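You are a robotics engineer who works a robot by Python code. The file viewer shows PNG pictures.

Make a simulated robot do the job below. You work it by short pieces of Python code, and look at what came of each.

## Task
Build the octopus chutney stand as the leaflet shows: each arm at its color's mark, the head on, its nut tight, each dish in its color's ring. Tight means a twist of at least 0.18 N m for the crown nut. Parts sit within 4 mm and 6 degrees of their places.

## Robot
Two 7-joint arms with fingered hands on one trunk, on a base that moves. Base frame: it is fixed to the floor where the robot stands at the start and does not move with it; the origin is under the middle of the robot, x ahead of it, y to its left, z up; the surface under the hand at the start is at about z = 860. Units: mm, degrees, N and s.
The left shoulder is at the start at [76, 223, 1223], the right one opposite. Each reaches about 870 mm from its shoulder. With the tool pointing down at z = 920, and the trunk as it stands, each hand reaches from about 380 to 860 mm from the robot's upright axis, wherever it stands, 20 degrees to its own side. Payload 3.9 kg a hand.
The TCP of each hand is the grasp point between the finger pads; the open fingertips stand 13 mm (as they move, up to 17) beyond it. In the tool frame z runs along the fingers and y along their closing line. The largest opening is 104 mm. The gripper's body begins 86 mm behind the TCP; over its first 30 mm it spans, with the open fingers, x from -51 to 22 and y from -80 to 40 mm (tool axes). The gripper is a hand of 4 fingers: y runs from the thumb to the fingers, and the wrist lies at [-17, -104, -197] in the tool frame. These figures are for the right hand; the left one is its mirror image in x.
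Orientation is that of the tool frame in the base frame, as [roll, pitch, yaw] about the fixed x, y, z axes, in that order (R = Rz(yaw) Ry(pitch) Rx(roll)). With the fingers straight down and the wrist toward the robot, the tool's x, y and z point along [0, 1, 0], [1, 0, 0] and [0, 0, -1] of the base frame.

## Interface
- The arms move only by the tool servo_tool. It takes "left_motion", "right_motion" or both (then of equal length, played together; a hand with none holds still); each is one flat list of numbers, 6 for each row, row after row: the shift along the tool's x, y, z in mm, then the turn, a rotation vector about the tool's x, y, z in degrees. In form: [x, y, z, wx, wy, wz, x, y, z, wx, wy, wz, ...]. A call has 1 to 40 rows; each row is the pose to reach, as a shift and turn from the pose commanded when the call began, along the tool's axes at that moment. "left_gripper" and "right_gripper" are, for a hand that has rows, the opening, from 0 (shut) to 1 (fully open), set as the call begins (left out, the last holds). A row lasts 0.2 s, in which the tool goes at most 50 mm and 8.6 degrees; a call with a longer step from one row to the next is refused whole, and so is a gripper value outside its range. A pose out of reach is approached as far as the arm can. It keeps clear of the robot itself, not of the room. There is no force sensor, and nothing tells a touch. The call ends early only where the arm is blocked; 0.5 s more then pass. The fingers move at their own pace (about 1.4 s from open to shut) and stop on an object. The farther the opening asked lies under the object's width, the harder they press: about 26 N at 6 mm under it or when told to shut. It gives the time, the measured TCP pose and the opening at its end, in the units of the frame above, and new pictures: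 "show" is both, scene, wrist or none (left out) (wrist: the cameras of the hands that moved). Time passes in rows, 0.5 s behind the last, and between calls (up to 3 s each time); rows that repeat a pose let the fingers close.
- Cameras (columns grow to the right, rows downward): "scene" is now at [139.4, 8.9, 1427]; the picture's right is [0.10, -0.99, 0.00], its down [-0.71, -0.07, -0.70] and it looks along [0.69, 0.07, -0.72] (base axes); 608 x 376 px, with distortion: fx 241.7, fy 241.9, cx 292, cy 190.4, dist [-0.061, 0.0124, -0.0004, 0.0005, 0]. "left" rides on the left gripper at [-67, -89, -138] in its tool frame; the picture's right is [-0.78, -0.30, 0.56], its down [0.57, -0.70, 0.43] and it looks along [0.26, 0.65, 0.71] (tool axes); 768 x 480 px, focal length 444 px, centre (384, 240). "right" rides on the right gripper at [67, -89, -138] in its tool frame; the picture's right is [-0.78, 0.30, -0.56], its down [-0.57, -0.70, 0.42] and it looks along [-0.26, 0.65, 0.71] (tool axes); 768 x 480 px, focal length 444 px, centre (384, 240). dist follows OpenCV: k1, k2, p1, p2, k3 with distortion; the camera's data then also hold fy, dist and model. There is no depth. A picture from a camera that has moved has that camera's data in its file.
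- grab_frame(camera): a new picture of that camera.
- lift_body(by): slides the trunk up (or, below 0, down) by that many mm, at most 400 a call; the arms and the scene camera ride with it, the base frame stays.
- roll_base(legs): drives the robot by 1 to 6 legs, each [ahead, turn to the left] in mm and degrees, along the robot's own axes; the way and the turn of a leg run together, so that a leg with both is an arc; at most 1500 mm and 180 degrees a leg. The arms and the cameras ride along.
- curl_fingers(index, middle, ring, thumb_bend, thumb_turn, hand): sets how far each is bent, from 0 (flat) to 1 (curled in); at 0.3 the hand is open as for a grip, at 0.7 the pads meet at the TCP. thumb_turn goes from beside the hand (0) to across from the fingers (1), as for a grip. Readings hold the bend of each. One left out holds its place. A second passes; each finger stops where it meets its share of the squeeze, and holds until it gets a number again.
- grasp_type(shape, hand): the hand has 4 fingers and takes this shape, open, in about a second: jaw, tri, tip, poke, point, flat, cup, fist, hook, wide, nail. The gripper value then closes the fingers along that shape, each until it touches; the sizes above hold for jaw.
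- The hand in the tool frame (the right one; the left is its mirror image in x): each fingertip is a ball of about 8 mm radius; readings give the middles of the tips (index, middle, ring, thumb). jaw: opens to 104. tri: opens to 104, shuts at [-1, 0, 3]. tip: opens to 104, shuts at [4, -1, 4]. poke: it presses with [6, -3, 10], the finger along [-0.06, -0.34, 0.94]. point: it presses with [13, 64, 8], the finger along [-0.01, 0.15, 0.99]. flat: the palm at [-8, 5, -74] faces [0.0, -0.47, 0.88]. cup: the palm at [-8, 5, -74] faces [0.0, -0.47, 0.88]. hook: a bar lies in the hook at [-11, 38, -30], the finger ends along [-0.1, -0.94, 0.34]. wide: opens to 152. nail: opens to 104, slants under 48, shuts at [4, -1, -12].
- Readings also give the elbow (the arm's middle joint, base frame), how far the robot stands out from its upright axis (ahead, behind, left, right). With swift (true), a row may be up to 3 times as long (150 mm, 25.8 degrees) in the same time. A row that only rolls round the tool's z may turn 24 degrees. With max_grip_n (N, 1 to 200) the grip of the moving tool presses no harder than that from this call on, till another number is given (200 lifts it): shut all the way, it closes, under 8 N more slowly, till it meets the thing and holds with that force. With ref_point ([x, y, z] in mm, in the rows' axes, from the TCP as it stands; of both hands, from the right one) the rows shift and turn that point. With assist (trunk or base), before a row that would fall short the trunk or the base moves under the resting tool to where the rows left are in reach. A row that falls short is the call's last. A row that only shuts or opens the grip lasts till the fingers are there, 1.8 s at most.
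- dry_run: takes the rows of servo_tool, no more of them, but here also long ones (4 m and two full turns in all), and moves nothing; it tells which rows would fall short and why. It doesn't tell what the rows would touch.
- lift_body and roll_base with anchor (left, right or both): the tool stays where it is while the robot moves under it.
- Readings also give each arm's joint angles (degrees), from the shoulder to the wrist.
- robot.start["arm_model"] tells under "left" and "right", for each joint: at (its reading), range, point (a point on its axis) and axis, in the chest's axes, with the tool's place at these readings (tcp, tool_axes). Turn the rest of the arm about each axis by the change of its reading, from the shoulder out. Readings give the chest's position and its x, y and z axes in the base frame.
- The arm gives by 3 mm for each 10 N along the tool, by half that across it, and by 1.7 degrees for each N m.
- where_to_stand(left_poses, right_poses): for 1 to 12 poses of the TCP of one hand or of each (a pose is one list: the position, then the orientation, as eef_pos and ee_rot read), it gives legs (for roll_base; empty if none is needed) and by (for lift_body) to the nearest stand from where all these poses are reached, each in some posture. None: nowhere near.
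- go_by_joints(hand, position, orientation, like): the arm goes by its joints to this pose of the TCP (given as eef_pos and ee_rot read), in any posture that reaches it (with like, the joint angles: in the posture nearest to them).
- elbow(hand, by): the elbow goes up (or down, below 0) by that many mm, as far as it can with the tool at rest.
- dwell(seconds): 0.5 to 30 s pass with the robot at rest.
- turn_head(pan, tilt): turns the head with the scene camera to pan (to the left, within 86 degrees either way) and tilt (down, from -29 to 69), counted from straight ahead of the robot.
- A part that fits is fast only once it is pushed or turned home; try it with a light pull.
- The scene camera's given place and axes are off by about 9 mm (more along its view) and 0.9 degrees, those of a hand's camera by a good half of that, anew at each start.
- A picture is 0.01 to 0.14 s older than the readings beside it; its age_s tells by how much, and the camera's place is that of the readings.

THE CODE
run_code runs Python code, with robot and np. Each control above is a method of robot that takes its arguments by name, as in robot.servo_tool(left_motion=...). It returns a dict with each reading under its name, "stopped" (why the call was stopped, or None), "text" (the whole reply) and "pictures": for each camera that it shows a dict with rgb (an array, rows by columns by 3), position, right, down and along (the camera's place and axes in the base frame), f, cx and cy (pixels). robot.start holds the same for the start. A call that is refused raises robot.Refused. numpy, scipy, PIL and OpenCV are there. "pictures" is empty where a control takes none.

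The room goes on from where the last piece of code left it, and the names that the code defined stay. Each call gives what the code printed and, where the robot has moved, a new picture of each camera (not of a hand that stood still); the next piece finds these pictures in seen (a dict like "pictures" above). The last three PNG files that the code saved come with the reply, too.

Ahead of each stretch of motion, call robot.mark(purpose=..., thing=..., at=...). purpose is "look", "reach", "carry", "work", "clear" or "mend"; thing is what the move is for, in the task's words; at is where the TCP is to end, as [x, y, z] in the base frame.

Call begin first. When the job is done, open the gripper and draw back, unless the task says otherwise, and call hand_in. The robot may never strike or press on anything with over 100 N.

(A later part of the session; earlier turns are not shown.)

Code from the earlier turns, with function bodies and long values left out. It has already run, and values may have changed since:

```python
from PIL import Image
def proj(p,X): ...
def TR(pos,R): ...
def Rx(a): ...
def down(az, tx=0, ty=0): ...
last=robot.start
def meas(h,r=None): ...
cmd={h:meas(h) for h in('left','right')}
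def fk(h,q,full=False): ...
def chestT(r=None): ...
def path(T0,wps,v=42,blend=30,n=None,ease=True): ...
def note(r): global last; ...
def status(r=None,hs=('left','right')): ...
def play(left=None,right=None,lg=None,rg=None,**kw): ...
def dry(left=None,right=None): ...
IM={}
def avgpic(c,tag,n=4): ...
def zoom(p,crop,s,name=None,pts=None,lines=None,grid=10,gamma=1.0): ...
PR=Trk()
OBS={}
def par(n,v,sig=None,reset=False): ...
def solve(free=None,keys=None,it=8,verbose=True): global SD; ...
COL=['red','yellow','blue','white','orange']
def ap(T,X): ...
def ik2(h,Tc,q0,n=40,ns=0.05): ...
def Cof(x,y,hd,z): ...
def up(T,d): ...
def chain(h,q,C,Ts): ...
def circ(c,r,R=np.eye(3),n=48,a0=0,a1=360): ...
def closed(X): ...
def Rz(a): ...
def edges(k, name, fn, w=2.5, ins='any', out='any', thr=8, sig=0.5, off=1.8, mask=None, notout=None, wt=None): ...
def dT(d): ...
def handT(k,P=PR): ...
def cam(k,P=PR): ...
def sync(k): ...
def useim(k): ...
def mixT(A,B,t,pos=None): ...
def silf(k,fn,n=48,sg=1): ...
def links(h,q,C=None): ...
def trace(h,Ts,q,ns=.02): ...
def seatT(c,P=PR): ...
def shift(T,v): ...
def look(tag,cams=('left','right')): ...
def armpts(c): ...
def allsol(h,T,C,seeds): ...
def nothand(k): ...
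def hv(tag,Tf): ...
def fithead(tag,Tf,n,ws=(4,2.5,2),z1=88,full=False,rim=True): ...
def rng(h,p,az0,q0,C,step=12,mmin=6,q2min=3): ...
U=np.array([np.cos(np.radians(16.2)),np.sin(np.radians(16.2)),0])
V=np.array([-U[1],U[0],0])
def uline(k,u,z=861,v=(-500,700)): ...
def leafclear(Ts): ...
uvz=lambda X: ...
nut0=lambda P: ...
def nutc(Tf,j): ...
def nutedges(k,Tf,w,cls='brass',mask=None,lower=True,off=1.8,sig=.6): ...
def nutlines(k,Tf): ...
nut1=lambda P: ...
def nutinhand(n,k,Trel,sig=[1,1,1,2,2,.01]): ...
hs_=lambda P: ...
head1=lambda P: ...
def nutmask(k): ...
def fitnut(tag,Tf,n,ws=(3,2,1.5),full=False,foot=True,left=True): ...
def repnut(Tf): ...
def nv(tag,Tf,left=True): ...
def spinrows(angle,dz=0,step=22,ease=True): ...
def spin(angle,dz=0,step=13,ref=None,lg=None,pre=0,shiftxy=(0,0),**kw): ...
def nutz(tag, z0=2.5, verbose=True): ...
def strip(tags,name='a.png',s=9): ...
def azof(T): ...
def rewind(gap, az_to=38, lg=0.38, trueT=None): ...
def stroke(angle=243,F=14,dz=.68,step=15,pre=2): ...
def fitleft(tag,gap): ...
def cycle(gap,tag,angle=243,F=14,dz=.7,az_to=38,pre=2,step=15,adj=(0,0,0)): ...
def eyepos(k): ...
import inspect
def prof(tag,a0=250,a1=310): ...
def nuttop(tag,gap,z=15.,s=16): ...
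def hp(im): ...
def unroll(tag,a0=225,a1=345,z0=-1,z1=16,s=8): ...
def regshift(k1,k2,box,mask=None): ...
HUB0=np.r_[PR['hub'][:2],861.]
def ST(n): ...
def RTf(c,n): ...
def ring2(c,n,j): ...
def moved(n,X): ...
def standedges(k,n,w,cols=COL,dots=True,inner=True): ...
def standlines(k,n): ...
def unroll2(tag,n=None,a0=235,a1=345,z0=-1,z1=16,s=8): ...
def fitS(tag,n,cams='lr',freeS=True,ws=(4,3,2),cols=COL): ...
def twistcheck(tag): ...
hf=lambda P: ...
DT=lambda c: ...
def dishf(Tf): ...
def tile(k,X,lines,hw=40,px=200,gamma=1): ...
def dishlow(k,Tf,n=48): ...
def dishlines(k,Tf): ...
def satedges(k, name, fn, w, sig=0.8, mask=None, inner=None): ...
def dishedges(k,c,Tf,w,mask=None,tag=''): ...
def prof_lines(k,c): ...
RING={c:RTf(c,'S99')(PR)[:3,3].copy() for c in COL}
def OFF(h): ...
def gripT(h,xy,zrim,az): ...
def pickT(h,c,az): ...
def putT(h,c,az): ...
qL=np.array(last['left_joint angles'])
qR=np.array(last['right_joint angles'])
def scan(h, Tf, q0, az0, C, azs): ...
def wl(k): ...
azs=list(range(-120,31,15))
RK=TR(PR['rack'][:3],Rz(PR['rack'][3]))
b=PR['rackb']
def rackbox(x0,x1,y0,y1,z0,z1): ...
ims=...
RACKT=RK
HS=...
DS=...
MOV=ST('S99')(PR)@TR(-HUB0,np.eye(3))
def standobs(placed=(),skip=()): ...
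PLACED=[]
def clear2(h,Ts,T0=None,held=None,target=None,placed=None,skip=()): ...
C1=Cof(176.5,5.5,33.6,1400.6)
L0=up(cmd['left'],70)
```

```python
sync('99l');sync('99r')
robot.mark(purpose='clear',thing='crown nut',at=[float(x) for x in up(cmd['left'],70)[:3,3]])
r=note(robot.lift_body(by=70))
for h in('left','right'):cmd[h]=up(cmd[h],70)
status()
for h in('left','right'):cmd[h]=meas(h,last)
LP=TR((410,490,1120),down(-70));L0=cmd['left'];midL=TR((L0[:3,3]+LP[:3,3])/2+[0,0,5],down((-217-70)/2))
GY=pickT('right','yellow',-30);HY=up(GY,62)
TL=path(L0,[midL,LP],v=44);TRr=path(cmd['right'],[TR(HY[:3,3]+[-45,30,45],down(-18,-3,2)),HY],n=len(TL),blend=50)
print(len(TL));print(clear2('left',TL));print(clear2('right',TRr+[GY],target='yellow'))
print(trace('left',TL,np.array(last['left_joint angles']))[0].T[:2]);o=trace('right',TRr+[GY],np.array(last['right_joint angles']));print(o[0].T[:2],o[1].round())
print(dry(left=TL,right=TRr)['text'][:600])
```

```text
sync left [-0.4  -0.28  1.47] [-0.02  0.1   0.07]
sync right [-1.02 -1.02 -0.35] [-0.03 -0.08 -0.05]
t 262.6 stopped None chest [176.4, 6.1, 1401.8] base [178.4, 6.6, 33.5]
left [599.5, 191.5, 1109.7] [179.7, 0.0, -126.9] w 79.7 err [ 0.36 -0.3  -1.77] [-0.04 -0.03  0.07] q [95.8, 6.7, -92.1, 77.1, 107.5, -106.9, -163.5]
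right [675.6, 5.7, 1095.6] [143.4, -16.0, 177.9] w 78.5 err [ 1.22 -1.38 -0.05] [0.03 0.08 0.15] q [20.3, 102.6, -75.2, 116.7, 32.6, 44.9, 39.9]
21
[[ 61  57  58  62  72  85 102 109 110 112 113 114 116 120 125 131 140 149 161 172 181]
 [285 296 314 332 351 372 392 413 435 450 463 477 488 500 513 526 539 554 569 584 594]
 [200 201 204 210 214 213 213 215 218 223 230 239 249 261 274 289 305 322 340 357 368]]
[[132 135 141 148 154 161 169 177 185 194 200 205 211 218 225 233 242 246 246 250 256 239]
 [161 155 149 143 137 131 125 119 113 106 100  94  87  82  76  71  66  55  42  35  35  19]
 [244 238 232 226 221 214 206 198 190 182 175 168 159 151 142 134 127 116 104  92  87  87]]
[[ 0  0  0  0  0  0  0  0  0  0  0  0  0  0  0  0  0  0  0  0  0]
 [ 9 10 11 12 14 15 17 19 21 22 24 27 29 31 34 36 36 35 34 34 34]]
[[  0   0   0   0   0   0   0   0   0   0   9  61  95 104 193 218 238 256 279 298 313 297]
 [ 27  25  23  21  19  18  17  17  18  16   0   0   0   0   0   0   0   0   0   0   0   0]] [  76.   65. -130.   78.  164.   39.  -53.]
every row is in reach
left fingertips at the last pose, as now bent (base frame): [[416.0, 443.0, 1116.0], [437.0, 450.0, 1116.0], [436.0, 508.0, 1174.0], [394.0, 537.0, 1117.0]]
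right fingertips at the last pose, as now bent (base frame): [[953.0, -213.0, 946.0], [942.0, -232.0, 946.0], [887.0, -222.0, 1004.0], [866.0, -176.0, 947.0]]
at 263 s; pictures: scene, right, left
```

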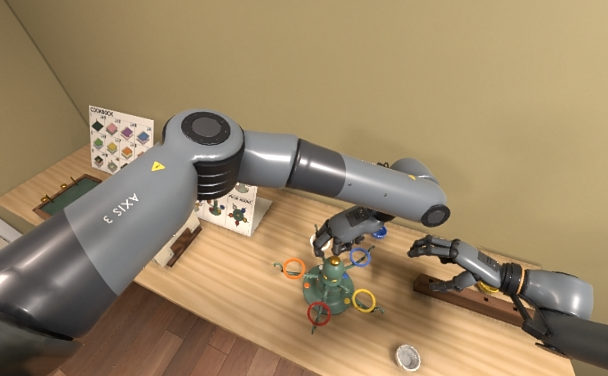

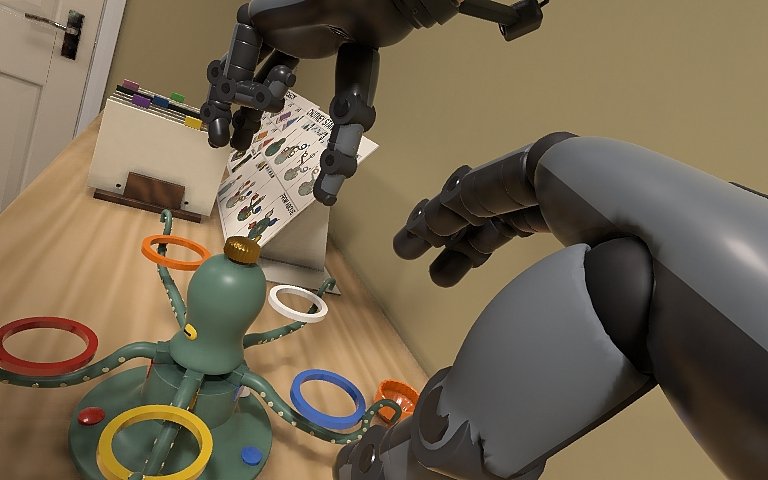

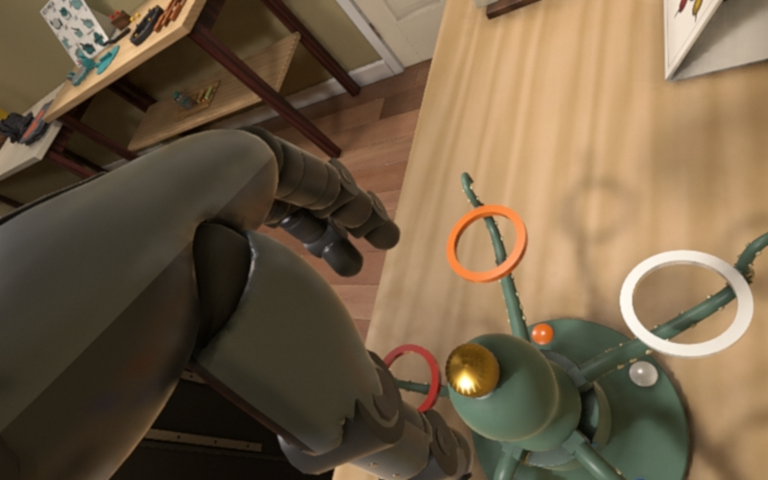

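```python
C1=chestT();qR=np.array(last['right_joint angles'])
seeds=[qR]+[[a,b,c,d,e,f,g] for a,b,c,d in([40,70,-80,70],) for e in(-120,-40,40,120) for f in(-50,50) for g in(-100,0,100)]
for nm,T in(('ypick-30',pickT('right','yellow',-30)),('ypick60',pickT('right','yellow',60)),('yput-5',putT('right','yellow',-5)),('yput165',putT('right','yellow',165)),('rpick100',pickT('right','red',100)),('rput106',putT('right','red',106)),('wpick135',pickT('right','white',135)),('wput140',putT('right','white',140)),('bpick40',pickT('right','blue',40)),('bpick-20',pickT('right','blue',-20)),('bput65',putT('right','blue',65)),('opick30',pickT('right','orange',30)),('oput35',putT('right','orange',35))):
    print(nm,[(round(m),q.round().astype(int).tolist()) for m,q in allsol('right',T,C1,seeds)[:4]])
```

```text
ypick-30 [(60, [4, 52, -26, 73, 13, -55, 89]), (39, [53, 72, -102, 63, -125, 35, -77])]
ypick60 [(49, [13, 55, -13, 51, 97, -50, -67]), (35, [28, 66, -81, 37, 1, 41, 72]), (17, [55, 59, -130, 29, -146, -47, -104])]
yput-5 [(27, [-17, 15, -39, 117, -35, -85, 76]), (23, [81, 48, -115, 118, -141, 79, -35]), (12, [-23, 6, -18, 128, 152, 80, -131])]
yput165 [(52, [48, 62, -83, 88, -63, 63, 67]), (35, [50, 65, -78, 109, 109, -62, -91])]
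rpick100 [(56, [-5, 91, -78, 71, 9, 55, 17]), (29, [-37, 61, 10, 78, 113, -70, -113]), (2, [39, 88, -121, 65, -162, -59, -156])]
rput106 [(33, [2, 41, -35, 110, -123, 55, 139]), (25, [79, 53, -116, 113, -139, 13, -143]), (24, [69, 58, -123, 118, -11, -16, 75]), (19, [-7, 33, -41, 125, 35, -63, -27])]
wpick135 [(45, [19, 83, -79, 99, -49, 37, 57]), (26, [25, 85, -76, 118, 110, -34, -92])]
wput140 [(54, [63, 37, -87, 56, -50, 57, 83]), (53, [55, 37, -66, 77, 102, -62, -70]), (2, [99, 16, -145, 59, -155, -50, -117])]
bpick40 [(61, [34, 38, -55, 63, 33, -33, 38]), (41, [58, 46, -106, 63, 28, -15, 85]), (7, [28, 23, -6, 49, -146, 40, 165]), (3, [55, 44, -88, 45, -92, 17, -169])]
bpick-20 [(52, [52, 31, -85, 54, 34, -63, 114]), (34, [35, 11, -30, 43, -10, -65, 90]), (34, [67, 28, -102, 36, -118, 52, -80]), (19, [34, -4, 24, 55, 137, 60, -125])]
bput65 [(37, [73, 66, -105, 98, -127, 18, -134]), (32, [22, 59, -56, 112, 30, -41, 34]), (19, [1, 17, -2, 99, -145, 66, 151])]
opick30 [(39, [68, 26, -101, 41, -118, 28, -117]), (38, [36, 15, -47, 53, 8, -45, 55])]
oput35 [(32, [15, 17, -60, 108, -12, -83, 66]), (28, [92, 27, -110, 103, -136, 63, -64]), (0, [0, 3, -31, 112, 164, 79, -151])]
at 263 s; pictures: none, as the robot has not moved
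```

```python
d=dry(right=TRr);print({k:v for k,v in d.items() if k not in('pictures',)})
def solveq(h,T,q0,C=None,ns=.03,n=60):
    C=chestT() if C is None else C
    return ik2(h,np.linalg.inv(C)@T,np.array(q0,float),n=n,ns=ns)
for seed in([25,75,-70,75,33,-40,90],[35,70,-80,75,33,-45,100],[15,65,-45,75,20,-50,90]):
    qh,e,m=solveq('right',HY,seed,ns=0.0);print(qh.round(),e,m)
    W=[C1@fk('right',qR+(qh-qR)*t) for t in np.linspace(0,1,9)]
    print([(np.round(T[:3,3]).astype(int).tolist(),round(azof(T)),round(np.degrees(np.arccos(-T[2,2])))) for T in W])
```

```text
{'stopped': None, 'text': 'every row is in reach\nright fingertips at the last pose, as now bent (base frame): [[953.0, -213.0, 946.0], [942.0, -232.0, 946.0], [887.0, -222.0, 1004.0], [866.0, -176.0, 947.0]]', 'every row is in reach': '', 'right fingertips at the last pose, as now bent (base frame)': [[953.0, -213.0, 946.0], [942.0, -232.0, 946.0], [887.0, -222.0, 1004.0], [866.0, -176.0, 947.0]]}
[ 21.  81. -63.  89.  31. -51. 112.] 3.979039320256561e-13 54.844055165502525
Traceback (most recent call last):
  File "code209", line 8, in <module>
    print([(np.round(T[:3,3]).astype(int).tolist(),round(azof(T)),round(np.degrees(np.arccos(-T[2,2])))) for T in W])
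                                                                  ~~~~~^^^^^^^^^^^^^^^^^^^^^^^^^^^^^^^^
ValueError: cannot convert float NaN to integer
at 263 s; pictures: scene
```

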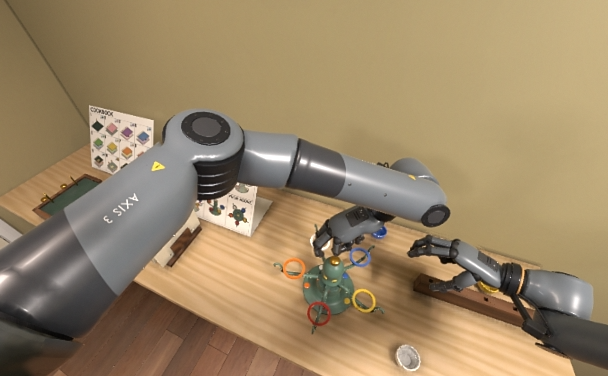

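```python
def ortho(T):
    u,_,v=np.linalg.svd(T[:3,:3]);return TR(T[:3,3],u@v)
def tiltof(T):return np.degrees(np.arccos(np.clip(-T[2,2],-1,1)))
def jway(h,qa,qb,Ta,Tb,n=8,C=None):
    # waypoints of the joint-space line, pinned to the true end poses
    C=chestT() if C is None else C
    W=[ortho(C@fk(h,qa+(qb-qa)*t)) for t in np.linspace(0,1,n+1)];Da=np.linalg.inv(W[0])@Ta;Db=np.linalg.inv(W[-1])@Tb
    return [W[i]@mixT(ortho(Da),ortho(Db),i/n) for i in range(1,n)]+[Tb]
qh,e,m=solveq('right',HY,[25,75,-70,75,33,-40,90],ns=0.0)
W=jway('right',qR,qh,cmd['right'],HY)
print([(np.round(T[:3,3]).astype(int).tolist(),round(azof(T)),round(tiltof(T))) for T in W])
# keep the joint curve's orientations, on a straighter, higher line
P0=cmd['right'][:3,3];P1=HY[:3,3];Pm=P1+[-40,35,75]
bez=lambda t:(1-t)**2*P0+2*t*(1-t)*Pm+t*t*P1
W2=[TR(bez((i+1)/len(W)),T[:3,:3]) for i,T in enumerate(W)]
for WW in(W,W2):
    TRr=path(cmd['right'],WW,n=len(TL),blend=20);o=trace('right',TRr+[GY],qR);print(o[0].T[:2],o[1].round());print(clear2('right',TRr+[GY],target='yellow'))
```

```text
[([710, -4, 1059], 67, 32), ([745, -20, 1027], 56, 25), ([780, -40, 1001], 45, 20), ([814, -65, 980], 32, 16), ([846, -94, 964], 17, 12), ([873, -127, 954], 2, 9), ([895, -163, 949], -14, 5), ([909, -201, 950], -30, 0)]
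[[ 0  0  0  0  0  0  0  0  0  0  0  0  0  0  0  0  0  0  0  0  0  0]
 [28 30 31 32 34 35 36 37 38 40 41 43 45 46 48 49 51 53 54 55 56 64]] [ 11.  64. -47.  76.  22. -51. 104.]
[[131 131 131 125 123 123 129 139 154 172 187 196 208 223 232 233 235 239 245 252 257 239]
 [156 139 124 110  96  84  73  63  55  48  43  38  34  30  28  27  27  29  31  33  34  19]
 [240 225 210 197 184 172 160 149 137 126 118 110 102  95  89  86  84  83  84  85  87  87]]
[[ 0  0  0  0  0  0  0  0  0  0  0  0  0  0  0  0  0  0  0  0  0  0]
 [29 31 33 35 37 38 40 42 43 45 46 46 44 43 45 48 49 50 52 52 52 49]] [ 33.  74. -85.  78.  29. -43. 123.]
[[133 144 160 171 178 188 200 214 229 242 249 254 253 253 253 254 255 257 259 260 259 239]
 [159 149 141 133 125 118 111 104  98  92  86  79  73  66  59  52  46  40  37  35  35  19]
 [239 223 207 194 181 170 160 149 139 129 122 115 108 102  96  92  89  88  87  87  87  87]]
at 263 s; pictures: none, as the robot has not moved
```

```python
TRr=path(cmd['right'],W2,n=len(TL),blend=20)+[HY];TL2=TL+[TL[-1]]
d=dry(left=TL2,right=TRr);print(d['text'][:40])
if d['text'].startswith('every row'):
    robot.mark(purpose='reach',thing='yellow dish',at=[float(x) for x in GY[:3,3]])
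    play(left=TL2,right=TRr,rg=.68);status();look('100',cams=('right',));avgpic('scene','100')
def fitdish(tag,c,Tf=None,free=None,ws=(6,4,3,2)):
    k=tag+'r';useim(k);n='Dn'+tag;par(n,[*PR['D_'+c][:2],861,0,0],[6,6,.3,.05,.05],reset=True)
    Tf=lambda P:TR(P[n][:3],np.eye(3))
    for w in ws:
        o=dishedges(k,c,Tf,w,tag='n');solve(free=[n],it=3,verbose=False)
    print(o,'dish',PR[n][:3].round(2),'vs prior',(PR[n][:2]-PR['D_'+c][:2]).round(2),'hand-cmd',(handT(k)[:3,3]-cmd['right'][:3,3]).round(2))
    Image.fromarray(tile(k,PR[n][:3]+[0,0,18],dishlines(k,Tf),hw=60,px=600,gamma=.8)).save('a.png');return PR[n][:3].copy()
X=fitdish('100','yellow')
```

```text
every row is in reach
left fingertips at
t 267.8 stopped None chest [176.0, 6.4, 1401.9] base [178.4, 6.6, 33.5]
left [410.9, 492.6, 1120.8] [179.9, 0.0, 19.8] w 79.7 err [0.9 2.6 0.8] [-0.09 -0.03 -0.2 ] q [83.2, 88.1, -97.2, 107.9, 139.0, -60.7, -88.9]
right [908.5, -200.4, 950.0] [-179.7, 0.0, 59.9] w 68.7 err [-0.9   0.81  0.5 ] [ 0.15  0.26 -0.1 ] q [55.6, 84.4, -109.6, 90.5, 34.9, -42.1, 128.2]
Traceback (most recent call last):
  File "code19", line 75, in <lambda>
    def blockof(Tf):return lambda P:ap(Tf(P),np.array([[0,-1,0],[0,1,0],[1,1,0],[1,-1,0]])*[P['rackg'][1],P['rackg'][2],0])
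                                       ~~^^^
  File "code19", line 76, in <lambda>
    def blocksq(c):return blockof(lambda P:armrack(c,P))
                                           ~~~~~~~^^^^^
  File "code19", line 74, in armrack
    d=P['rp_'+c];return rackT(c,P)@TR(d[:3],rv(d[3:]))
                        ~~~~~^^^^^
  File "code8", line 90, in rackT
    h=P['rack'];R=Rz(h[3]);return TR(h[:3]+R[:,1]*P['rackg'][0]*RK.index(c),R)
                                                                ^^^^^^^^
AttributeError: 'numpy.ndarray' object has no attribute 'index'
at 268 s; pictures: scene, right, left
```

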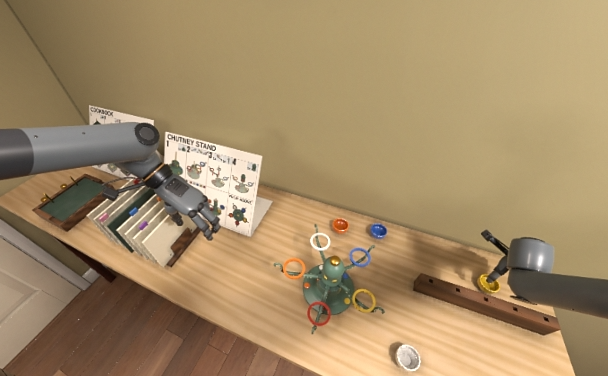

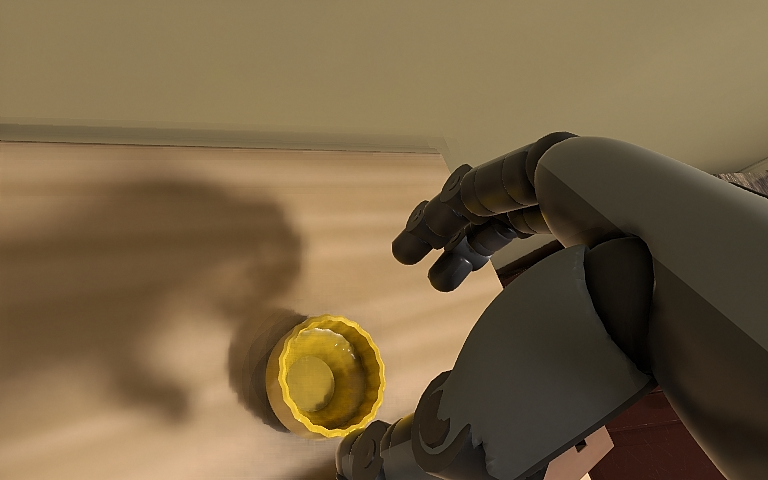

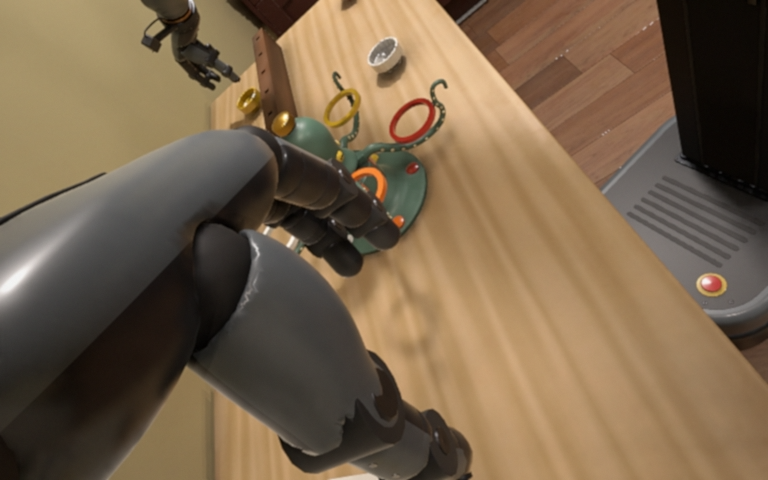

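```python
RK=['yellow','orange','white','red','blue'];PR.used=None
OLDOBS=dict(OBS)
for k in list(OBS):
    if not(str(k[1]).startswith(('dish','Rr'))):OBS.pop(k)
def keysof(*ks):return [k for k in OBS if k[0] in ks]
def fitdish(tag,c,ws=(6,4,3,2)):
    k=tag+'r';useim(k);n='Dn'+tag;par(n,[*PR['D_'+c][:2],861,0,0],[6,6,.3,.05,.05],reset=True)
    Tf=lambda P:TR(P[n][:3],np.eye(3))
    for w in ws:
        o=dishedges(k,c,Tf,w,tag='n');solve(free=[n],keys=keysof(k),it=3,verbose=False)
    print(o,'dish',PR[n][:3].round(2),'vs prior',(PR[n][:2]-PR['D_'+c][:2]).round(2),'hand-cmd',(handT(k)[:3,3]-cmd['right'][:3,3]).round(2))
    Image.fromarray(tile(k,PR[n][:3]+[0,0,18],dishlines(k,Tf),hw=60,px=600,gamma=.8)).save('a.png');return PR[n][:3].copy()
X=fitdish('100','yellow')
```

```text
[20, 4] dish [ 908.29 -202.01  861.12] vs prior [ 0.45 -1.12] hand-cmd [-1.33  0.44  0.33]
at 268 s; pictures: a.png
```

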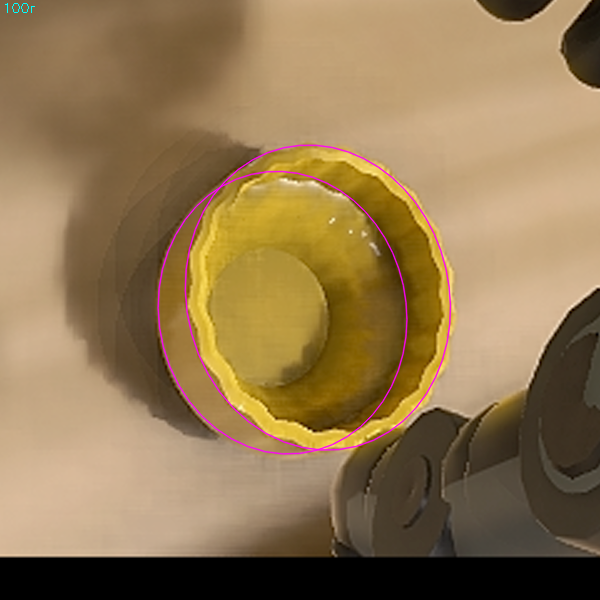

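```python
def grab(tag,c,X,az,R=None,F=10):
    sync(tag+'r');G=gripT('right',X[:2],861+29.3,az)
    if R is not None:G=R(X)
    Ts=path(cmd['right'],[G],v=26)+[G];print(clear2('right',Ts,target=c).min(1))
    play(right=Ts)
    r=play(right=[G]*3,rg=0.0,max_grip_n=F);status(hs=['right']);print(r['right_fingertips'],r['right_bend'])
def inhandfit(tag,c,G0=None,ws=(5,4,3,2),free_tilt=True):
    # the dish's pose in the tool frame (foot centre, z up)
    k=tag+'r';useim(k);n='Dh'+tag
    G0=np.linalg.inv(OFF('right'))@TR([0,0,26.5],Rx(180)) if G0 is None else G0
    par(n,np.zeros(6),[2,2,1.2,2,2,.001],reset=True);Tf=lambda P:handT(k,P)@G0@dT(P[n])
    for w in ws:
        o=dishedges(k,c,Tf,w,tag='h');solve(free=[n],keys=keysof(k),it=3,verbose=False)
    G=G0@dT(PR[n]);print(o,'in hand',PR[n].round(2),SD[n].round(2),'rim centre',ap(G,[0,0,29.3])[0].round(2))
    Image.fromarray(tile(k,ap(Tf(PR),[0,0,18])[0],dishlines(k,Tf),hw=60,px=600,gamma=.8)).save('a.png');return G
grab('100','yellow',X,-30);look('101',cams=('right',));GYh=inhandfit('101','yellow')
```

```text
sync right [-1.33  0.44  0.33] [ 0.09  0.27 -0.13]
[241  19  87]
t 271.1 stopped None chest [176.0, 6.3, 1401.9] base [178.4, 6.6, 33.5]
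right [908.7, -202.0, 888.1] [179.9, 0.2, 60.0] w 48.8 err [-1.14  0.33  0.6 ] [-0.22  0.01  0.  ] q [48.5, 74.8, -108.3, 78.8, 31.3, -38.3, 133.2]
[[9.5, 32.3, 3.4], [-11.4, 32.0, 3.8], [-30.3, -7.1, -61.7], [-0.3, -33.3, 3.4]] [0.51, 0.51, 1.0, 0.51, 1.0]
[7, 10] in hand [ 1.08 -1.41  0.52 -0.87 -1.24  0.  ] [0.57 0.95 0.84 1.25 0.97 0.  ] rim centre [-0.06 -0.53 -3.31]
at 271 s; pictures: scene, right, a.png
```

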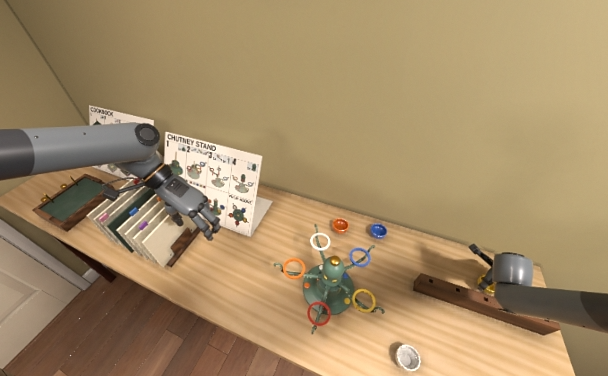

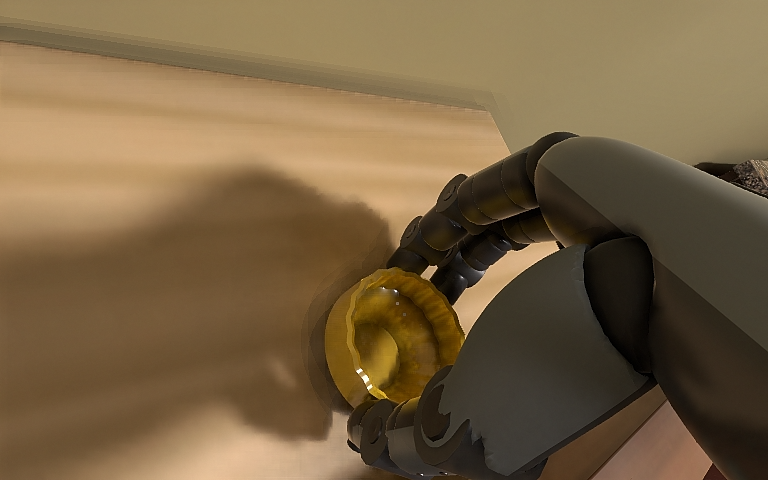

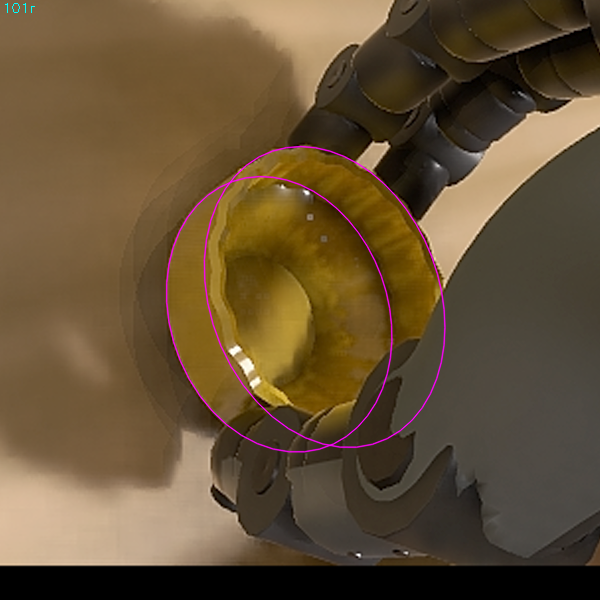

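```python
def carrypath(c,az,lift=95,hov=38,over=22,mid=None,v=42):
    T0=cmd['right'];H=up(putT('right',c,az),hov);A=up(T0,lift)
    B=up(H,over)
    wps=[A]+(mid or [])+[B,H]
    return path(T0,wps,v=v,blend=40)+[H]
Ts=carrypath('yellow',-5,lift=125,over=28);print(len(Ts));print(np.array([T[:3,3] for T in Ts]).round().astype(int).T)
print(clear2('right',Ts,held='yellow'));o=trace('right',Ts+[putT('right','yellow',-5)],np.array(last['right_joint angles']));print(o[0].T[:2],o[1].round())
print(dry(right=Ts+[putT('right','yellow',-5)])['text'][:400])
```

```text
16
[[ 910  910  908  886  856  826  796  766  736  706  676  646  616  596  596  596]
 [-202 -202 -201 -181 -153 -126  -98  -71  -43  -16   12   39   67   85   85   85]
 [ 908  949  989 1013 1015 1016 1017 1019 1020 1021 1022 1024 1024 1012  998  998]]
[[242 250 261 267 241 219 200 163 127  93  64  44  35  31  21  21]
 [ 24  32  47  65  69  68  69  70  72  76  89 109 135 161 165 165]
 [ 87  87  87  93 109 129 150 170 190 210 231 251 272 290 299 299]]
[[ 0  0  0  0  0  0  0  0  0  0  0  0  0  0  0  0  0]
 [43 47 47 39 32 26 21 16 12 10  7  6  6  9 11 11 18]] [ 27.  55. -82. 126.   3. -95. 125.]
every row is in reach
right fingertips at the last pose, as now bent (base frame): [[629.0, 93.0, 954.0], [627.0, 72.0, 955.0], [586.0, 56.0, 1021.0], [562.0, 88.0, 955.0]]
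at 271 s; pictures: scene
```

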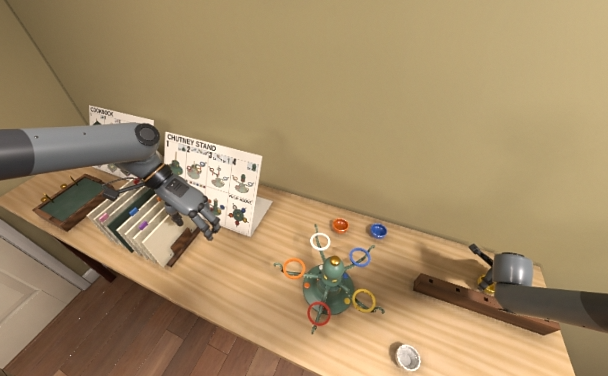

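```python
AZ={'yellow':10}
Ts=carrypath('yellow',AZ['yellow'],lift=115,over=22)
print(clear2('right',Ts,held='yellow').min(1));o=trace('right',Ts+[putT('right','yellow',10)],np.array(last['right_joint angles']));print(o[0].T[:2],o[1].round())
d=dry(right=Ts+[putT('right','yellow',10)]);print(d['text'][:40])
def fitring(tag,c,n='S99',others=True):
    k=tag+'r';useim(k);m=nothand(k)
    for w in(5,3.5,2.5,2):
        o=standedges(k,n,w,cols=[x for x in COL if x not in PLACED and x!=c]);solve(free=['e_'+k],keys=keysof(k),it=3,verbose=False)
    print(o,PR['e_'+k].round(2),SD['e_'+k].round(2));return o
if d['text'].startswith('every row'):
    robot.mark(purpose='carry',thing='yellow dish',at=[float(x) for x in putT('right','yellow',10)[:3,3]])
    play(right=Ts);status(hs=['right']);look('102',cams=('right',));fitring('102','yellow');GYh=inhandfit('102','yellow')
    Tf=lambda P:handT('102r')@GYh
    zoom(IM['102r'],(0,0,768,480),2,'a.png',lines=standlines('102r','S99')+dishlines('102r',Tf),grid=0,gamma=.8)
```

```text
[21 23 87]
[[ 0  0  0  0  0  0  0  0  0  0  0  0  0  0  0  0  0]
 [43 47 47 39 32 27 22 17 13 10  8  6  6  7  9  9 16]] [ 25.  61. -82. 128.  -3. -84. 114.]
every row is in reach
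right fingertips a
t 274.6 stopped None chest [176.0, 5.9, 1397.7] base [178.4, 6.6, 33.5]
right [597.1, 85.1, 997.4] [180.0, 0.0, 100.0] w 48.6 err [ 0.88 -0.11 -0.46] [ 0. -0. -0.] q [59.1, 66.7, -111.3, 136.7, 8.9, -82.9, 131.7]
[10, 5, 29, 24, 2, 16, 0, 0, 2, 11, 0, 0, 0, 28, 8] [ 0.7   0.47 -0.03 -0.04  0.1   0.06] [0.08 0.08 0.16 0.06 0.06 0.03]
[14, 9] in hand [ 0.53 -1.22  0.66 -0.64 -0.09 -0.  ] [0.53 0.86 0.86 0.91 0.88 0.  ] rim centre [-0.02 -0.61 -3.46]
at 275 s; pictures: scene, right, a.png
```

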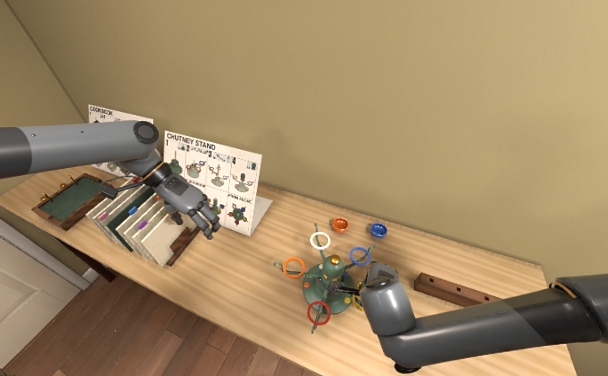

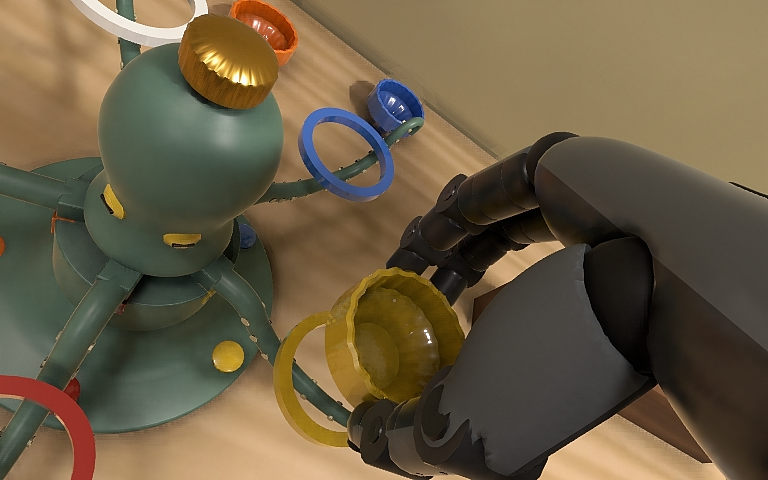

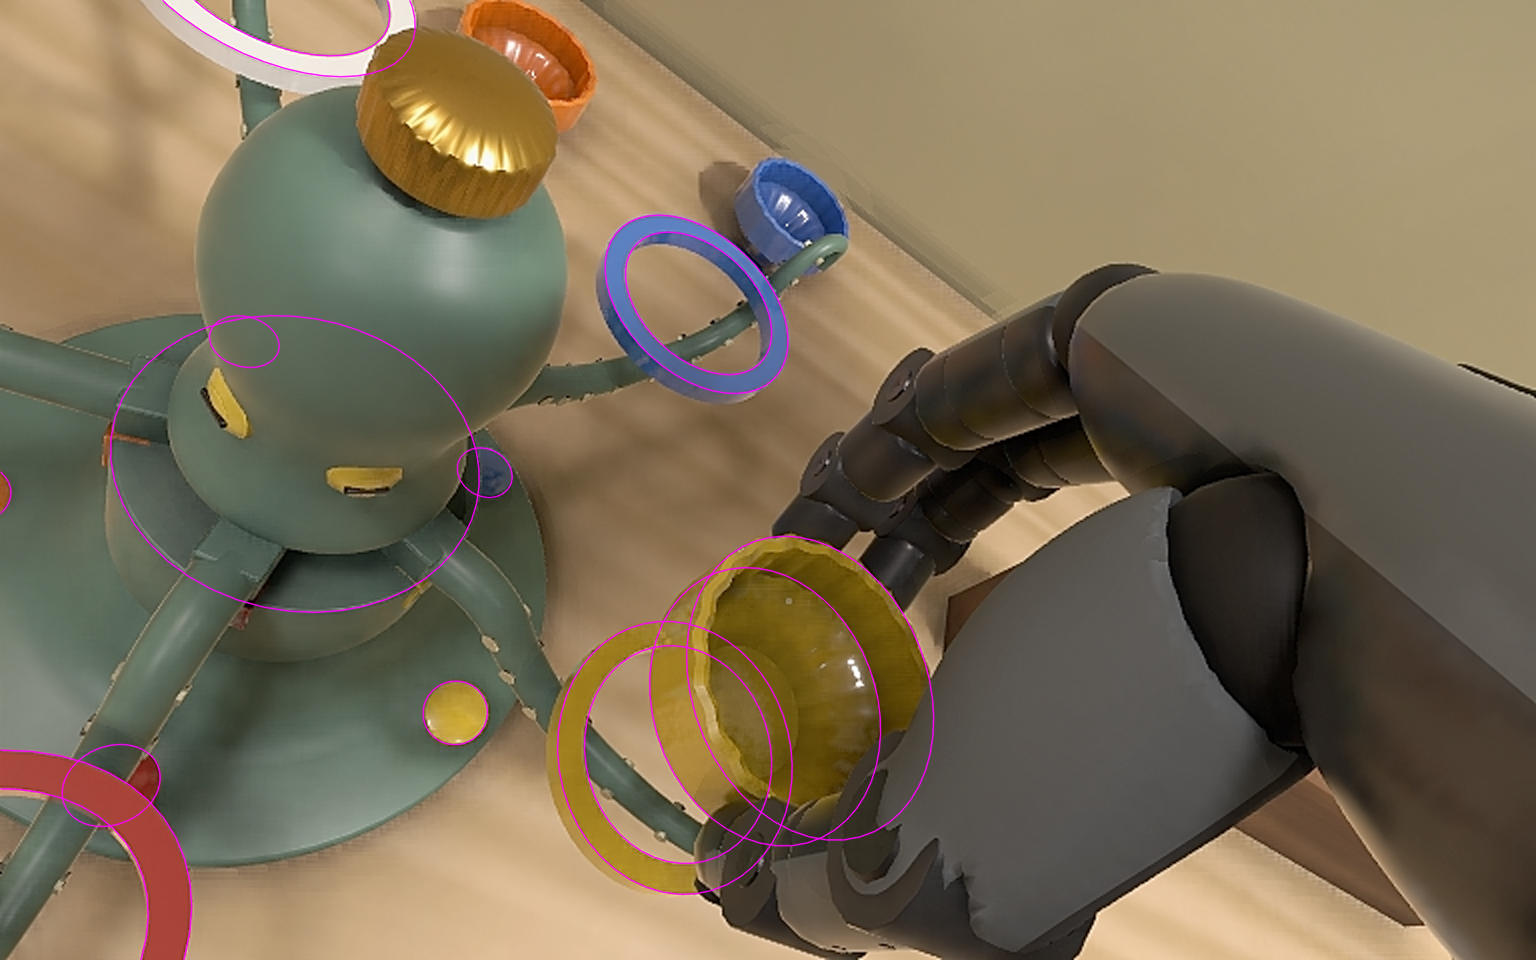

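```python
avgpic('left','102',n=6);useim('102l')
for w in(4,3,2):
    o=standedges('102l','S99',w,cols=['red','yellow','orange']);solve(free=['e_102l'],keys=keysof('102l'),it=3,verbose=False)
Tf=lambda P:handT('102r')@GYh;T=Tf(PR)
cc=cam('102l');print(o,np.degrees(np.arcsin((cc['position']-T[:3,3])[2]/np.linalg.norm(cc['position']-T[:3,3]))))
a=tile('102l',ap(T,[0,0,5])[0],[],hw=55,px=600,gamma=.7)
b=tile('102l',ap(T,[0,0,5])[0],dishlines('102l',Tf)+[proj(cc,closed(circ(T[:3,3],17)))],hw=55,px=600,gamma=.7)
Image.fromarray(np.hstack([a,b])).save('a.png')
# the leaflet's last steps
best=[]
for k in IM:
    try:
        c_=cam(k);Xl=np.array([610,560,930.]);z=(Xl-c_['position'])@c_['along'];q=proj(c_,Xl[None])[0];H,W=IM[k]['rgb'].shape[:2]
        if z>50 and 30<q[0]<W-30 and 30<q[1]<H-30:best.append((round(c_['f']/z,2),k))
    except Exception as e:pass
best.sort(reverse=True);print(best[:12])
Image.fromarray(np.hstack([tile(k,np.array([600,590,950.]),[],hw=110,px=600) for _,k in best[:3]])).save('b.png')
```

```text
[19, 24, 12, 14, 11, 10, 2, 2, 0, 0, 0, 8, 10] 27.922417752326233
[(np.float64(1.3), '60r'), (np.float64(1.29), '1l'), (np.float64(1.25), '59r'), (np.float64(1.23), '58r'), (np.float64(1.22), '57r'), (np.float64(1.22), '56r'), (np.float64(1.06), '0l'), (np.float64(0.99), '52l'), (np.float64(0.99), '51l'), (np.float64(0.99), '50l'), (np.float64(0.99), '49l'), (np.float64(0.99), '48l')]
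at 275 s; pictures: a.png, b.png
```

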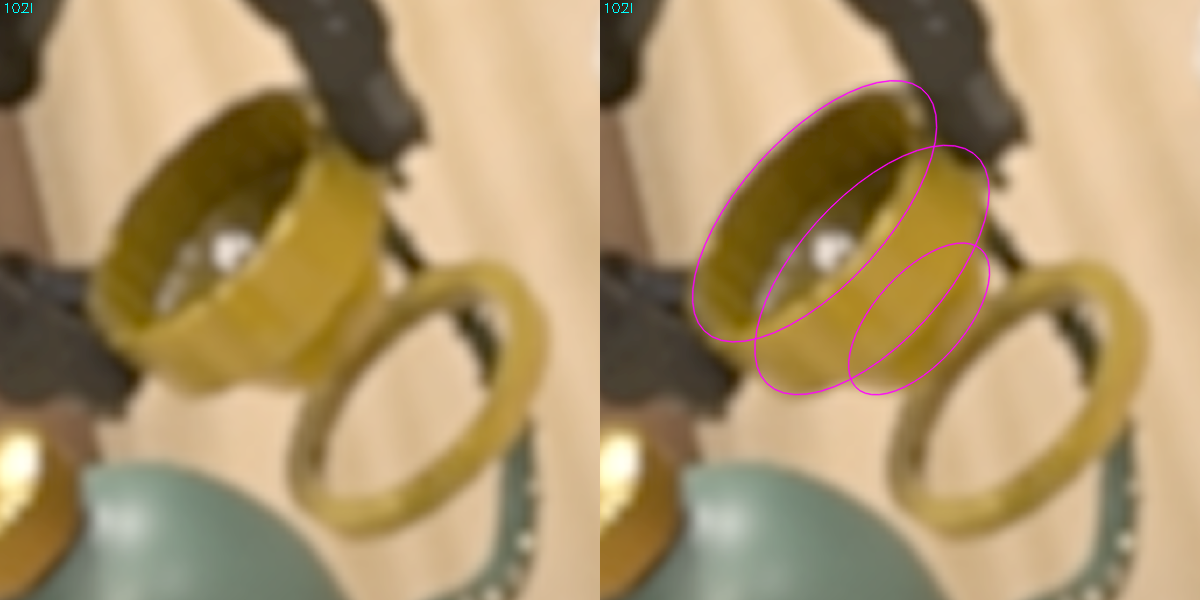

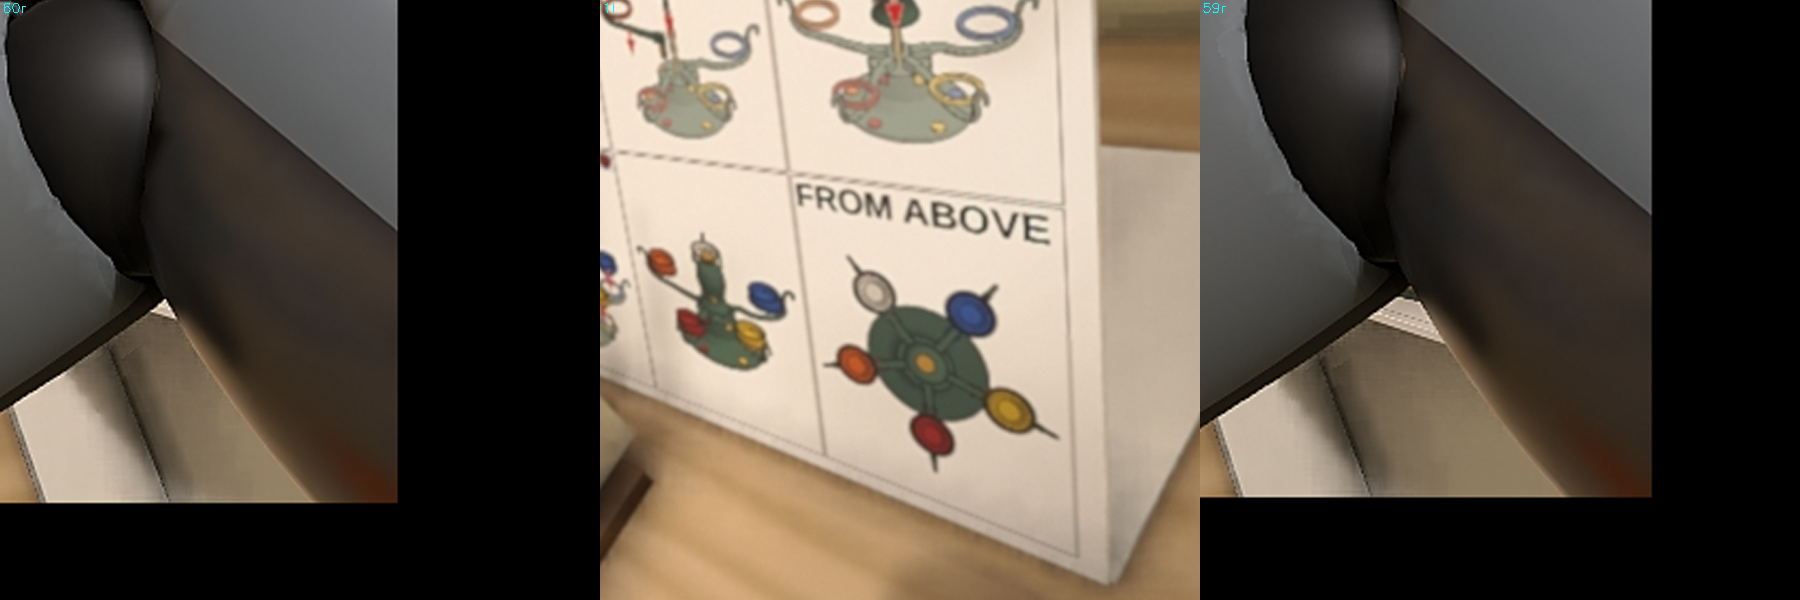

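```python
def lower(tag,c,G,gap=.8,v=18):
    sync(tag+'r');T0=cmd['right'];mid=ap(T0@G,[0,0,13.8])[0]   # centre of the shoulder
    T1=shift(T0,RING[c]+[0,0,gap]-mid);print('move',(T1[:3,3]-T0[:3,3]).round(2))
    Ts=path(T0,[mixT(T0,T1,.45,pos=np.r_[T1[:2,3],T0[2,3]*.55+T1[2,3]*.45]),T1],v=v,blend=8)+[T1];play(right=Ts);status(hs=['right']);print(last['right_fingertips'])
def seatcheck(tag,c,G=None):
    fitring(tag,c);k=tag+'r'
    if G is not None:
        G=inhandfit(tag,c);T=handT(k)@G
        print('shoulder - ring',(ap(T,[0,0,13.8])[0]-RING[c]).round(2),'tilt',np.degrees(np.arccos(T[2,2])).round(1));Tf=lambda P:T
    else:
        n='Ds'+tag;par(n,np.zeros(6),[3,3,3,4,4,.001],reset=True);Tf=lambda P:TR(RING[c],np.eye(3))@dT(P[n])@TR([0,0,-13.8],np.eye(3))
        for w in(4,3,2):
            o=[edges(k,'dishS'+c,silf(k,dishf(Tf),48),w,ins=c,notout=c,sig=.8,mask=nothand(k)) if c!='white' else satedges(k,'dishS'+c,silf(k,dishf(Tf),48),w)]
            solve(free=[n],keys=keysof(k),it=3,verbose=False)
        print(o,'seat',PR[n].round(2),SD[n].round(2))
    Image.fromarray(np.hstack([tile(k,RING[c]+[0,0,5],L,hw=55,px=600,gamma=.7) for L in([],dishlines(k,Tf)+[proj(cam(k),closed(circ(RING[c],30.4)))])])).save('a.png')
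    return G
lower('102','yellow',GYh);look('103');seatcheck('103','yellow',GYh);useim('103l')
Image.fromarray(tile('103l',RING['yellow']+[0,0,5],[],hw=55,px=600,gamma=.7)).save('b.png')
```

```text
sync right [ 0.77  0.67 -1.24] [ 0.05 -0.02 -0.13]
move [ -1.74  -1.36 -36.62]
t 275.6 stopped None chest [176.2, 5.9, 1399.6] base [178.4, 6.7, 33.5]
right [593.4, 84.1, 960.9] [180.0, 0.0, 100.0] w 48.6 err [-1.86 -0.41  0.9 ] [-0.05  0.02  0.13] q [56.0, 62.7, -113.2, 130.4, 5.3, -80.8, 134.2]
[[9.5, 32.3, 3.4], [-11.4, 32.0, 3.8], [-29.8, -4.8, -64.2], [-0.3, -33.3, 3.4]]
[12, 4, 24, 22, 0, 0, 0, 0, 2, 9, 0, 0, 0, 23, 9] [ 0.12  0.19  0.21 -0.01 -0.    0.12] [0.04 0.06 0.19 0.07 0.06 0.03]
[12, 0] in hand [ 0.07 -1.2   0.49 -0.21  1.16 -0.  ] [0.77 0.94 1.   1.8  1.02 0.  ] rim centre [ 0.16 -0.4  -3.29]
shoulder - ring [-0.81 -0.4   1.07] tilt 1.2
at 276 s; pictures: scene, right, a.png, b.png
```

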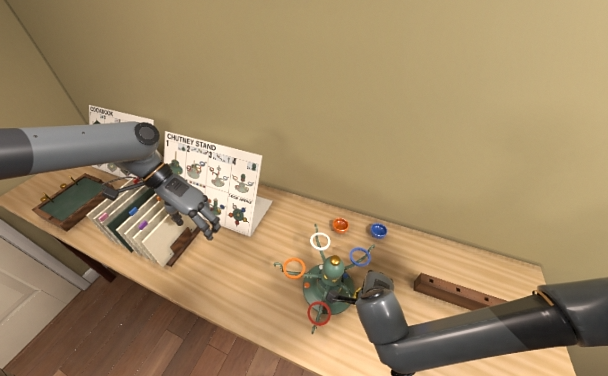

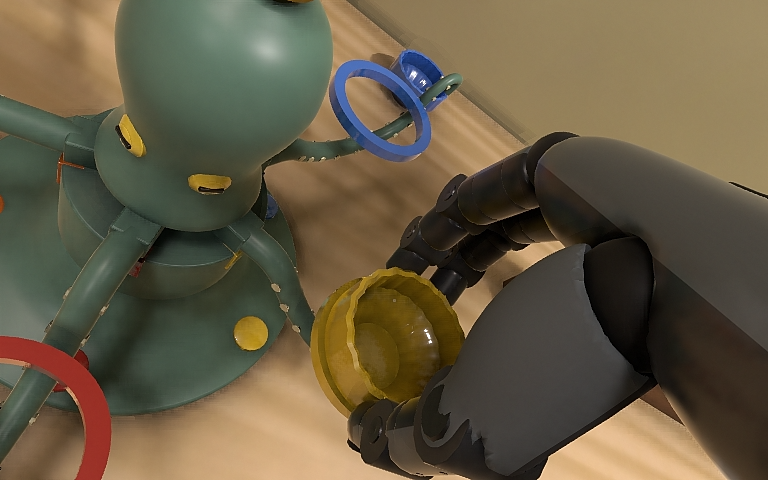

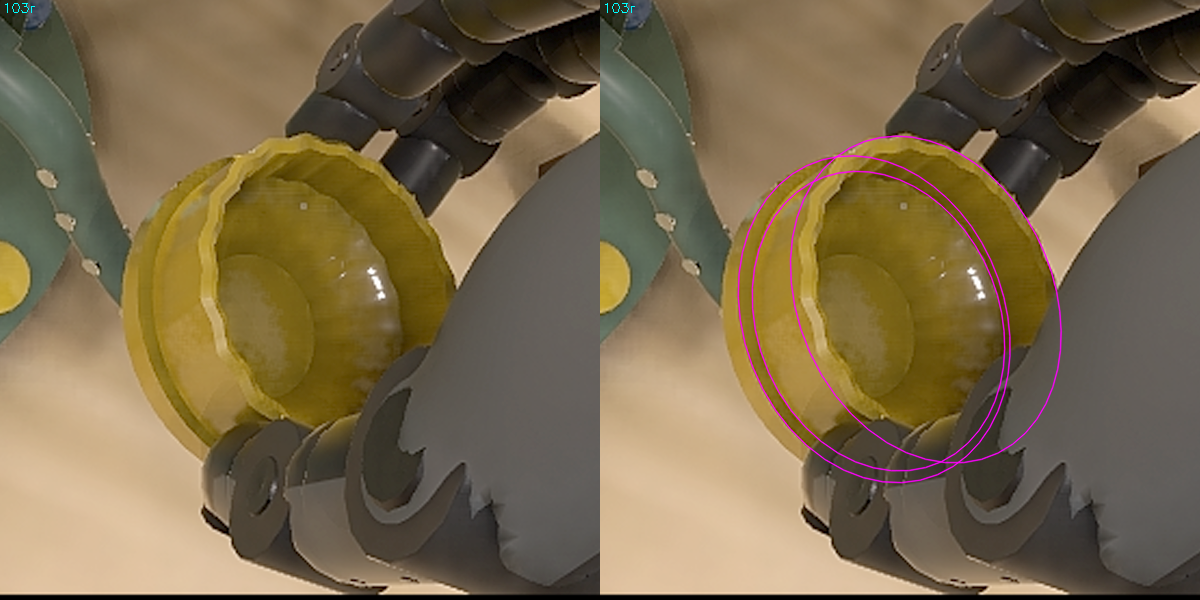

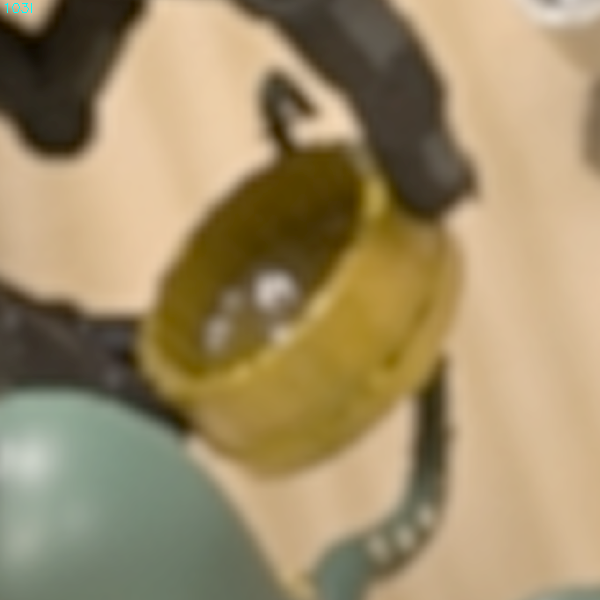

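```python
robot.mark(purpose='clear',thing='yellow dish',at=[float(x) for x in up(cmd['right'],60)[:3,3]])
play(right=[cmd['right']]*2,rg=.68);status(hs=['right']);look('104');PLACED.append('yellow');seatcheck('104','yellow');useim('104l')
Image.fromarray(np.hstack([tile(k,RING['yellow']+[0,0,5],[],hw=55,px=500,gamma=.7) for k in('103r','104r','104l')])).save('b.png')
```

```text
t 277.2 stopped None chest [176.1, 5.8, 1399.6] base [178.4, 6.6, 33.5]
right [592.9, 83.7, 960.7] [180.0, 0.0, 100.0] w 70.1 err [-2.36 -0.81  0.7 ] [-0.05  0.02  0.13] q [55.9, 62.7, -113.2, 130.5, 5.2, -80.8, 134.3]
[12, 5, 24, 22, 0, 0, 0, 0, 2, 9, 0, 0, 0, 22, 10] [0.09 0.03 0.21 0.04 0.11 0.18] [0.04 0.06 0.18 0.07 0.06 0.03]
[15] seat [-0.38 -1.36  0.38 -0.72  1.29  0.  ] [2.02 0.88 2.08 1.34 2.88 0.  ]
at 277 s; pictures: scene, right, a.png, b.png
```

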